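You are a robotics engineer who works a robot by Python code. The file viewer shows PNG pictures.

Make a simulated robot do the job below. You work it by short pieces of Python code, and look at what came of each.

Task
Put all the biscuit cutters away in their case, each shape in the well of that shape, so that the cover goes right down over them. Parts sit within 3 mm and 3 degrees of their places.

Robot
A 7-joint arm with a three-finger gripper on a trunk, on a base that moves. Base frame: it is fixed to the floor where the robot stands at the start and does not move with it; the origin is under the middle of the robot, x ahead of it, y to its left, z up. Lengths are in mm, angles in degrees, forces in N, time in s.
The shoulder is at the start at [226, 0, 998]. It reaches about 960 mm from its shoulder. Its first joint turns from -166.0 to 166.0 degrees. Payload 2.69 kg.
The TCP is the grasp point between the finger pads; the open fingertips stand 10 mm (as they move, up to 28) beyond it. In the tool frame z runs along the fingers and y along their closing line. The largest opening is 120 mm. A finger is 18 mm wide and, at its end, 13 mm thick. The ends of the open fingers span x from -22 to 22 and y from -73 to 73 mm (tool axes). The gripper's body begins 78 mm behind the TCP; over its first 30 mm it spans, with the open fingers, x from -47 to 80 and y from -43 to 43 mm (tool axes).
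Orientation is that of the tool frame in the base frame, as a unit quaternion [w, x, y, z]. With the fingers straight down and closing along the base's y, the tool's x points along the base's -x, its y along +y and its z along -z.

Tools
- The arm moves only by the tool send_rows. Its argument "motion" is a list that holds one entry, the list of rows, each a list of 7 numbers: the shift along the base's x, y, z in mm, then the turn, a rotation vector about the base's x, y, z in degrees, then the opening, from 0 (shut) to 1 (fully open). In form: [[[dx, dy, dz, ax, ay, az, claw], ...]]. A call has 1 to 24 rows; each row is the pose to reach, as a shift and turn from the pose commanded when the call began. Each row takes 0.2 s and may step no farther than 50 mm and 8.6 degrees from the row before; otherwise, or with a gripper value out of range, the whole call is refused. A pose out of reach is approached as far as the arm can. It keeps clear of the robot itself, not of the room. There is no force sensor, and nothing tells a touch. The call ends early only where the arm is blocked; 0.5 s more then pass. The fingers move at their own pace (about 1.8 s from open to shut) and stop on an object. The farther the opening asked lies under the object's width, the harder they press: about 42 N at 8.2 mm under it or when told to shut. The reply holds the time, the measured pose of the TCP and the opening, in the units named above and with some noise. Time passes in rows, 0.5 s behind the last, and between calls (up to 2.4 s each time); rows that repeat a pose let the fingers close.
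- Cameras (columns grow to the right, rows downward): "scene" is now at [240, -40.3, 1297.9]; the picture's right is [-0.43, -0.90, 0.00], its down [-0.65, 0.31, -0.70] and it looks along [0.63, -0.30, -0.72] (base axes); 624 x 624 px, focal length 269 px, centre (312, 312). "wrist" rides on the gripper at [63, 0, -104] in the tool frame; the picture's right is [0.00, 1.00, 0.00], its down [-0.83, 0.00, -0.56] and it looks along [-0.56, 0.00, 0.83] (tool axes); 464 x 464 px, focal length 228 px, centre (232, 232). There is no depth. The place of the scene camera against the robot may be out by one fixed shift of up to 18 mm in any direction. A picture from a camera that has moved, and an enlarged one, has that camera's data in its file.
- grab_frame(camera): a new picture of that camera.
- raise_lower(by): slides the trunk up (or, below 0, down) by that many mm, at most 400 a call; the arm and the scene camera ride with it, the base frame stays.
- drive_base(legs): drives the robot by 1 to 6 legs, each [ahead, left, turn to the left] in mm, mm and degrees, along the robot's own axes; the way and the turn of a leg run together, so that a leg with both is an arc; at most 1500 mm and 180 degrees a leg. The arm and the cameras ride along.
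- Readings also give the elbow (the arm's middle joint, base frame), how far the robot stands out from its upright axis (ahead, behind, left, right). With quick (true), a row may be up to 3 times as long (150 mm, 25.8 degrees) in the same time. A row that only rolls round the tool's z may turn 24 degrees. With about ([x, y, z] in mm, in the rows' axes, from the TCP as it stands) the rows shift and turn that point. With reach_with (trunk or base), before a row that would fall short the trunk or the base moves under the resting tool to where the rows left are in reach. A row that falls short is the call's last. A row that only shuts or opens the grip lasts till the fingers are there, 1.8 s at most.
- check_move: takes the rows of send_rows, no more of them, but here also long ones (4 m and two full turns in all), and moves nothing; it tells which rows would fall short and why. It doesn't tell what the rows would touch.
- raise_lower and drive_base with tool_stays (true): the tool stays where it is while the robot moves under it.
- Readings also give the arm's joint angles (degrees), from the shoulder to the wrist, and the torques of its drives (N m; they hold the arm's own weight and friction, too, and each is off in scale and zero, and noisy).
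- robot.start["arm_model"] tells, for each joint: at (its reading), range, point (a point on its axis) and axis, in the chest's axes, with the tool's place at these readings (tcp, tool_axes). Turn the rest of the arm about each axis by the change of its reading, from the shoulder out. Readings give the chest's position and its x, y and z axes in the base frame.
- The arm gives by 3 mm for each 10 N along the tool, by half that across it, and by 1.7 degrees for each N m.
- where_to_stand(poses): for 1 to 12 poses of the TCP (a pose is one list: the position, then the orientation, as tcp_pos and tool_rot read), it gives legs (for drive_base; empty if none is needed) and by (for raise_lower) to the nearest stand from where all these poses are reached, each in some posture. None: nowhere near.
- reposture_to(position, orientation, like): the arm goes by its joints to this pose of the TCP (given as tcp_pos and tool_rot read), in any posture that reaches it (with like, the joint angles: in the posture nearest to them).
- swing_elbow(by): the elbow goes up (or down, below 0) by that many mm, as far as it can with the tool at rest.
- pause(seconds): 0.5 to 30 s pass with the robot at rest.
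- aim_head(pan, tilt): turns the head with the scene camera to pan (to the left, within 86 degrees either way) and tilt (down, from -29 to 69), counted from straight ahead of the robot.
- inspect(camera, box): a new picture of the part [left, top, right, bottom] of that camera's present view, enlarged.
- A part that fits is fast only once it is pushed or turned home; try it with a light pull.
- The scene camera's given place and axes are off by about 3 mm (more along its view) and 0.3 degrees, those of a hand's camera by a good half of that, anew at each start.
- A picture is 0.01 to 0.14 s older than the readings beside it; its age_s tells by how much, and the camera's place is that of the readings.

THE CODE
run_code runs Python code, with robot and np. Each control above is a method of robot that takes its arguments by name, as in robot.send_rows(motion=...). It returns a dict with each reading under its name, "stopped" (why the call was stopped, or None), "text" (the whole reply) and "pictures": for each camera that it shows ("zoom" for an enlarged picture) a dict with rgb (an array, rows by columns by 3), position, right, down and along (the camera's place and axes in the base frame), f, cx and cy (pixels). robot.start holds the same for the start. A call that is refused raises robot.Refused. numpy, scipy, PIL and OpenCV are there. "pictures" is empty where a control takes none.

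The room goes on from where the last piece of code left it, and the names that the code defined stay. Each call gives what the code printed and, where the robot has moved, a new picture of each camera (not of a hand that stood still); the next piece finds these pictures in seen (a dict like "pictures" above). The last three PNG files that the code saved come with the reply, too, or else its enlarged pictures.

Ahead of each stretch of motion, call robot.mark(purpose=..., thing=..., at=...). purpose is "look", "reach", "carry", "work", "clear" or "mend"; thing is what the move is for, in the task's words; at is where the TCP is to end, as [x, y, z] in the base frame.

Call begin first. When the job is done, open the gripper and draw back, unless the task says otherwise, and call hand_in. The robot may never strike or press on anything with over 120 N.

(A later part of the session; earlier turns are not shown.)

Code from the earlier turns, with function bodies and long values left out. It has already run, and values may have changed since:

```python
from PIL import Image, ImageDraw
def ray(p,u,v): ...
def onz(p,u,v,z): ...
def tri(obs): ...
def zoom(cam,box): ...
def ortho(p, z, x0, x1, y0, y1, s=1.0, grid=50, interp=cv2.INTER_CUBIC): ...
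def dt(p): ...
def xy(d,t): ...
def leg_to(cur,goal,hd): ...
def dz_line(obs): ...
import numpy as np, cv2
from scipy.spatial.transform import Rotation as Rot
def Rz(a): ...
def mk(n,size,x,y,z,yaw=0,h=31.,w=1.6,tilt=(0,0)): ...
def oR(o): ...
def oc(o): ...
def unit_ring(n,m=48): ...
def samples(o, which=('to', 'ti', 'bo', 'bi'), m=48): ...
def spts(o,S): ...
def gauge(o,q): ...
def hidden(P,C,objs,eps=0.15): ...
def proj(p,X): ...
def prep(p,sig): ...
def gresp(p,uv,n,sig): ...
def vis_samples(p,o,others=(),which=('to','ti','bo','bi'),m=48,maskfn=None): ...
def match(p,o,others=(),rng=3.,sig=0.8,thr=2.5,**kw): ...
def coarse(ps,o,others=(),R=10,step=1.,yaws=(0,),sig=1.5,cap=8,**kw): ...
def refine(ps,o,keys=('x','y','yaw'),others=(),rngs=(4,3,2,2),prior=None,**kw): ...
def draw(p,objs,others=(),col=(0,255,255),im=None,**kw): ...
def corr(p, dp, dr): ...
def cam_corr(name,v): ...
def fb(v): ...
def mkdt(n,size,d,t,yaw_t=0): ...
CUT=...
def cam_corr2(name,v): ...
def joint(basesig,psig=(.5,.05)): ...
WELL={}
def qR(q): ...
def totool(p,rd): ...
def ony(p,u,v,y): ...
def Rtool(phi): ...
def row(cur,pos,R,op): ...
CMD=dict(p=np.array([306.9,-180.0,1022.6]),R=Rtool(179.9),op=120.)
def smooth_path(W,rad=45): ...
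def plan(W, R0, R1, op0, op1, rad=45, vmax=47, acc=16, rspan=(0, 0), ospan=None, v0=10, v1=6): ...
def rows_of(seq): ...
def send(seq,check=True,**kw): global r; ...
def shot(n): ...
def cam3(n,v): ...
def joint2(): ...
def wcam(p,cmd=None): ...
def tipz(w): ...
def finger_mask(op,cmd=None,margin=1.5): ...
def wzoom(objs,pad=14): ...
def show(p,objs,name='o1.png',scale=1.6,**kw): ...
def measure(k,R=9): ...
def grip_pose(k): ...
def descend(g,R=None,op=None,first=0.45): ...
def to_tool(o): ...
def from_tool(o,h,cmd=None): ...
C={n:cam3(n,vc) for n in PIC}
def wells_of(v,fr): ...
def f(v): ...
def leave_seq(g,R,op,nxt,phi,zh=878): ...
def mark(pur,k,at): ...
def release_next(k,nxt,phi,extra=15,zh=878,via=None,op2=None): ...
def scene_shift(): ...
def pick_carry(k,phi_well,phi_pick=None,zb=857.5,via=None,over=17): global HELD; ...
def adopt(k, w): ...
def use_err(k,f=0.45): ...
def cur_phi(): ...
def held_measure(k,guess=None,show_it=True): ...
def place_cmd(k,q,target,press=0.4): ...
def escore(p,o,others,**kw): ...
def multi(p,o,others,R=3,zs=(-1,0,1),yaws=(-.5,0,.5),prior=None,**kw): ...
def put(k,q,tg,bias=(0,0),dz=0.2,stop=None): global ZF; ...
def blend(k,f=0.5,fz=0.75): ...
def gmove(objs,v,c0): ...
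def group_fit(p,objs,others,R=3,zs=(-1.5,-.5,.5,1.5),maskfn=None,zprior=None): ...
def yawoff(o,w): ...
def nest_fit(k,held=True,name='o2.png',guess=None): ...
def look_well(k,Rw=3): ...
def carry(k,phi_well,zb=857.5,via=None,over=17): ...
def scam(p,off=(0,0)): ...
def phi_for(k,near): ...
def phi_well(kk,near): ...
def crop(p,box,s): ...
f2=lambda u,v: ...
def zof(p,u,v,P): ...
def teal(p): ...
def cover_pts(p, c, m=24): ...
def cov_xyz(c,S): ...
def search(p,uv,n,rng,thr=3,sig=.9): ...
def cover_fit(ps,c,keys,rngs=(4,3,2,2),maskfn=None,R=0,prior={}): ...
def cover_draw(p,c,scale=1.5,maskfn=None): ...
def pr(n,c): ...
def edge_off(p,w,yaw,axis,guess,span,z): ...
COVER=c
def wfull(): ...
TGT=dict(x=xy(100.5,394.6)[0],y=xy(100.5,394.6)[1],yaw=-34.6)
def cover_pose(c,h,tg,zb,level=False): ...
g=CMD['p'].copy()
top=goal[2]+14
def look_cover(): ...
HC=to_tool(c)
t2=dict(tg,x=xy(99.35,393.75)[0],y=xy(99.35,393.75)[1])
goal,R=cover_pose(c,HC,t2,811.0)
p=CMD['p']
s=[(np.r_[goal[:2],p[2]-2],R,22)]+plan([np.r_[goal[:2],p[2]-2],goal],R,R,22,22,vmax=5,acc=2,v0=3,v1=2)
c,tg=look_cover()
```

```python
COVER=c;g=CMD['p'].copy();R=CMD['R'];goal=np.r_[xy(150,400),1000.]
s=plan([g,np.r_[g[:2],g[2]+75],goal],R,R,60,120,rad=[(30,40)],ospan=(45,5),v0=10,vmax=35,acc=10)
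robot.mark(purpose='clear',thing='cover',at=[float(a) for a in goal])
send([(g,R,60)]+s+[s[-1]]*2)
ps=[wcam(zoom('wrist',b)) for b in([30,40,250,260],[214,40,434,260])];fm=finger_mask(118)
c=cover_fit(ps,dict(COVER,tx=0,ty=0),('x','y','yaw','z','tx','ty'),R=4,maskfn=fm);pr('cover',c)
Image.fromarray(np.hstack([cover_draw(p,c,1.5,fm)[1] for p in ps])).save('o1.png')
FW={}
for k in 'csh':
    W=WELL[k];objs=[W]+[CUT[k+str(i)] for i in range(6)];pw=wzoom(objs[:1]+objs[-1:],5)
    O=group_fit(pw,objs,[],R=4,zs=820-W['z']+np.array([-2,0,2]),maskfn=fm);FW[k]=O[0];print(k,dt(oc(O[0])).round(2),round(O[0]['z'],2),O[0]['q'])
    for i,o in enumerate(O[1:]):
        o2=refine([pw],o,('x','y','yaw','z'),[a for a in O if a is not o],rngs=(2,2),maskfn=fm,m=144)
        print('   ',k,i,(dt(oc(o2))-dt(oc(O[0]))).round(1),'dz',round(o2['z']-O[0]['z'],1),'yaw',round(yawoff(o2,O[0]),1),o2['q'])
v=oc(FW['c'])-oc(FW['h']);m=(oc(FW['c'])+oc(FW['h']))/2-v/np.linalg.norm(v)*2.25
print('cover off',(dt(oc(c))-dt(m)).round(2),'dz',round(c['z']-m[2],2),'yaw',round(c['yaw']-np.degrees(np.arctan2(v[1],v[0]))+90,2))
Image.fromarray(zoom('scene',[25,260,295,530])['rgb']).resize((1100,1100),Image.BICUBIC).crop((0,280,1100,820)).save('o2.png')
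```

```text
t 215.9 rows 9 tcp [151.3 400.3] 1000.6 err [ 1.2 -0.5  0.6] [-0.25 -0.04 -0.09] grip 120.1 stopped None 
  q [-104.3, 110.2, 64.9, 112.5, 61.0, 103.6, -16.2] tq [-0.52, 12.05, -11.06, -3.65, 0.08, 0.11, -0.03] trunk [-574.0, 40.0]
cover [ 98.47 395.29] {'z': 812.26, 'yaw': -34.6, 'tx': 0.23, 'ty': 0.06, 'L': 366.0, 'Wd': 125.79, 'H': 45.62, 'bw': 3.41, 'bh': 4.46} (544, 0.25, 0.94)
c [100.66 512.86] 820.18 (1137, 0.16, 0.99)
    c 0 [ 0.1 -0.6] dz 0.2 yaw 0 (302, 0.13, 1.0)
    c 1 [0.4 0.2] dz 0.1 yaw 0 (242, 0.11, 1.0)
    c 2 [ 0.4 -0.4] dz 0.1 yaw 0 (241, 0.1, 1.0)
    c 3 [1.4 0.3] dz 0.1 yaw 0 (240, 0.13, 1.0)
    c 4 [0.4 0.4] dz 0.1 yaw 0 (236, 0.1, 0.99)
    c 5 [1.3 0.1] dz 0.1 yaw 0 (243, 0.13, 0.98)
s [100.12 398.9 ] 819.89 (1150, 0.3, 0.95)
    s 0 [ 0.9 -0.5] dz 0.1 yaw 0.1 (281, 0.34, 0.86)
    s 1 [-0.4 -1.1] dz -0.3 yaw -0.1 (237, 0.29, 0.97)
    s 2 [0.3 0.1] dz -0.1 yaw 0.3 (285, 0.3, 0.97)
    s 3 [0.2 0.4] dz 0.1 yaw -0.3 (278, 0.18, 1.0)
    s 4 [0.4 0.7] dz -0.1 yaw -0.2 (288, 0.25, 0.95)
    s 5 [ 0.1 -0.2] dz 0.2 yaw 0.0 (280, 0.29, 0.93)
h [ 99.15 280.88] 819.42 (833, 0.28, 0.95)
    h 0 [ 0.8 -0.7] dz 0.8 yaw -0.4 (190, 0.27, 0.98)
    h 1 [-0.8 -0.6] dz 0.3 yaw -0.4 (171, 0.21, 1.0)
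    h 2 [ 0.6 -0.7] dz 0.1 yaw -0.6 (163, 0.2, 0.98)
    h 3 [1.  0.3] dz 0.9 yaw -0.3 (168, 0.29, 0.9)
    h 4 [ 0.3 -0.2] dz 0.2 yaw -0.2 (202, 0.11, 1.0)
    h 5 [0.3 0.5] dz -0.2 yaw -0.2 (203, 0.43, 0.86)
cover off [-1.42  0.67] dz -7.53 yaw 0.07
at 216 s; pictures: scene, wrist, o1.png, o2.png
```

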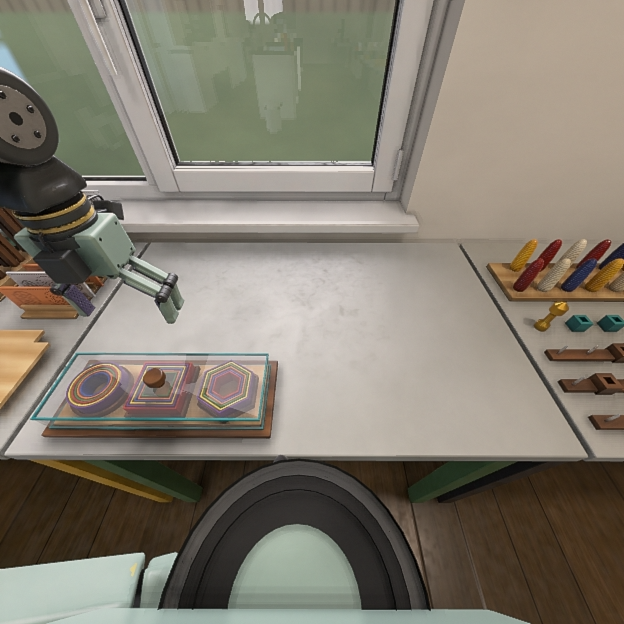

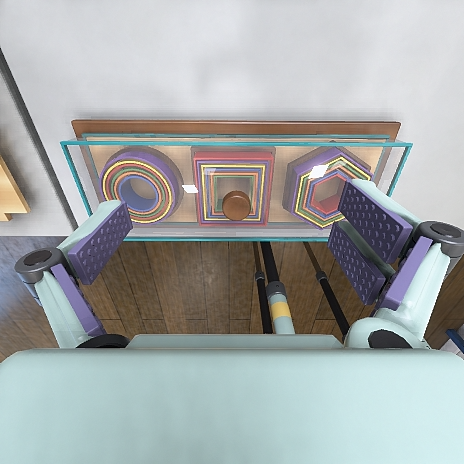

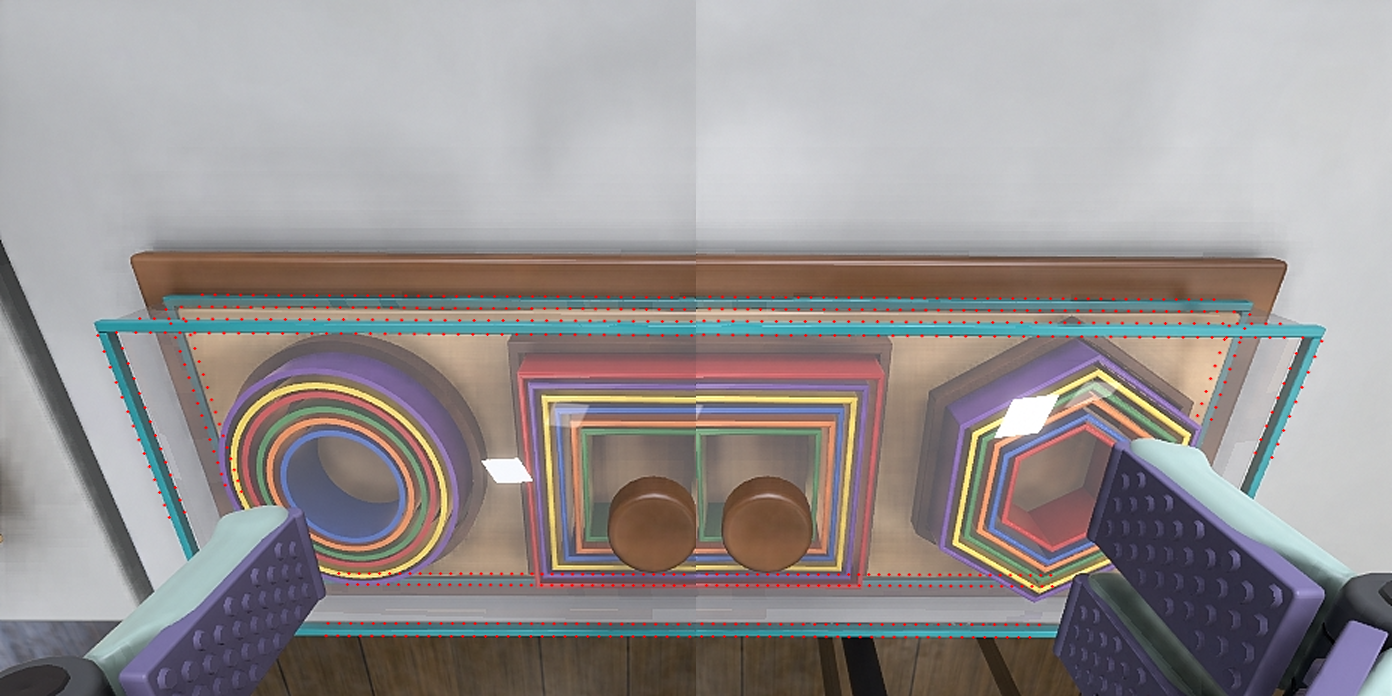

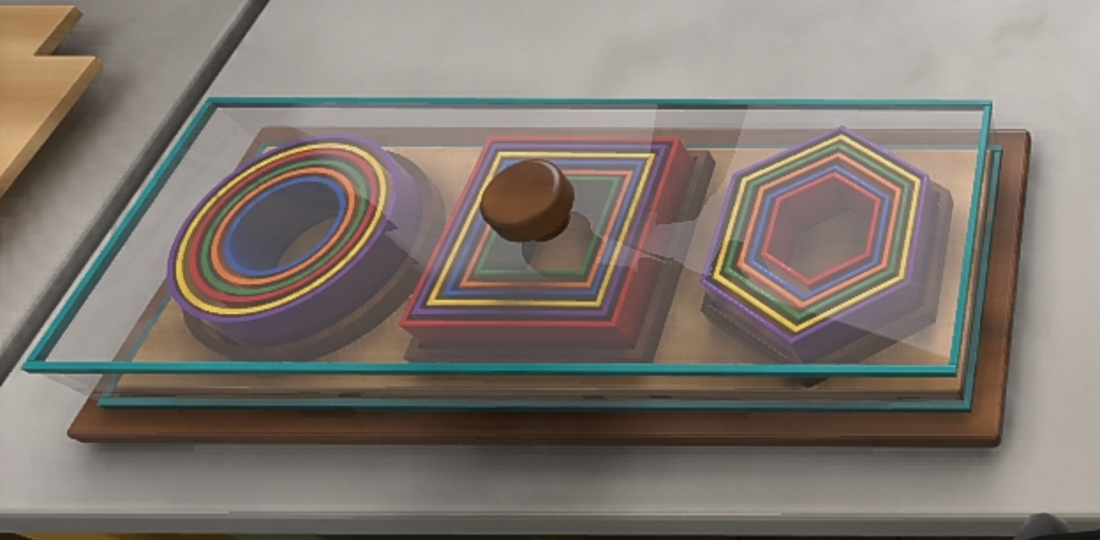

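```python
x=zoom('scene',[504,250,624,370])
```

```text
at 216 s; pictures: 399_zoom.png
```

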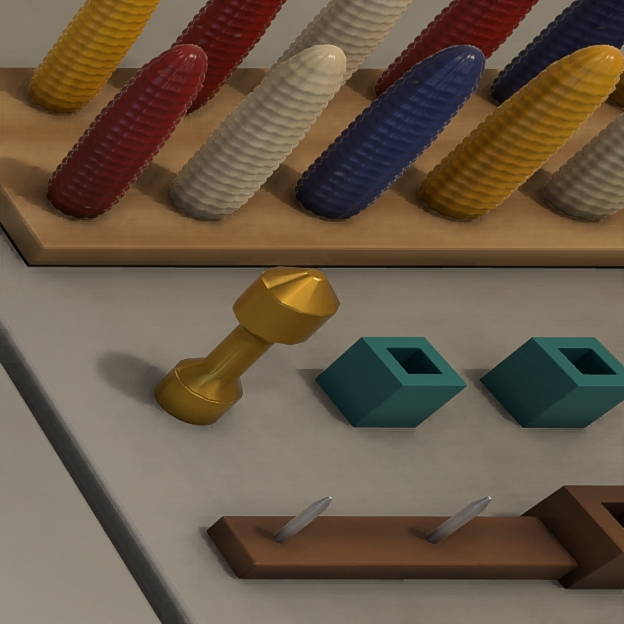

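Request:
hand_in()

```text
Handed in.
```

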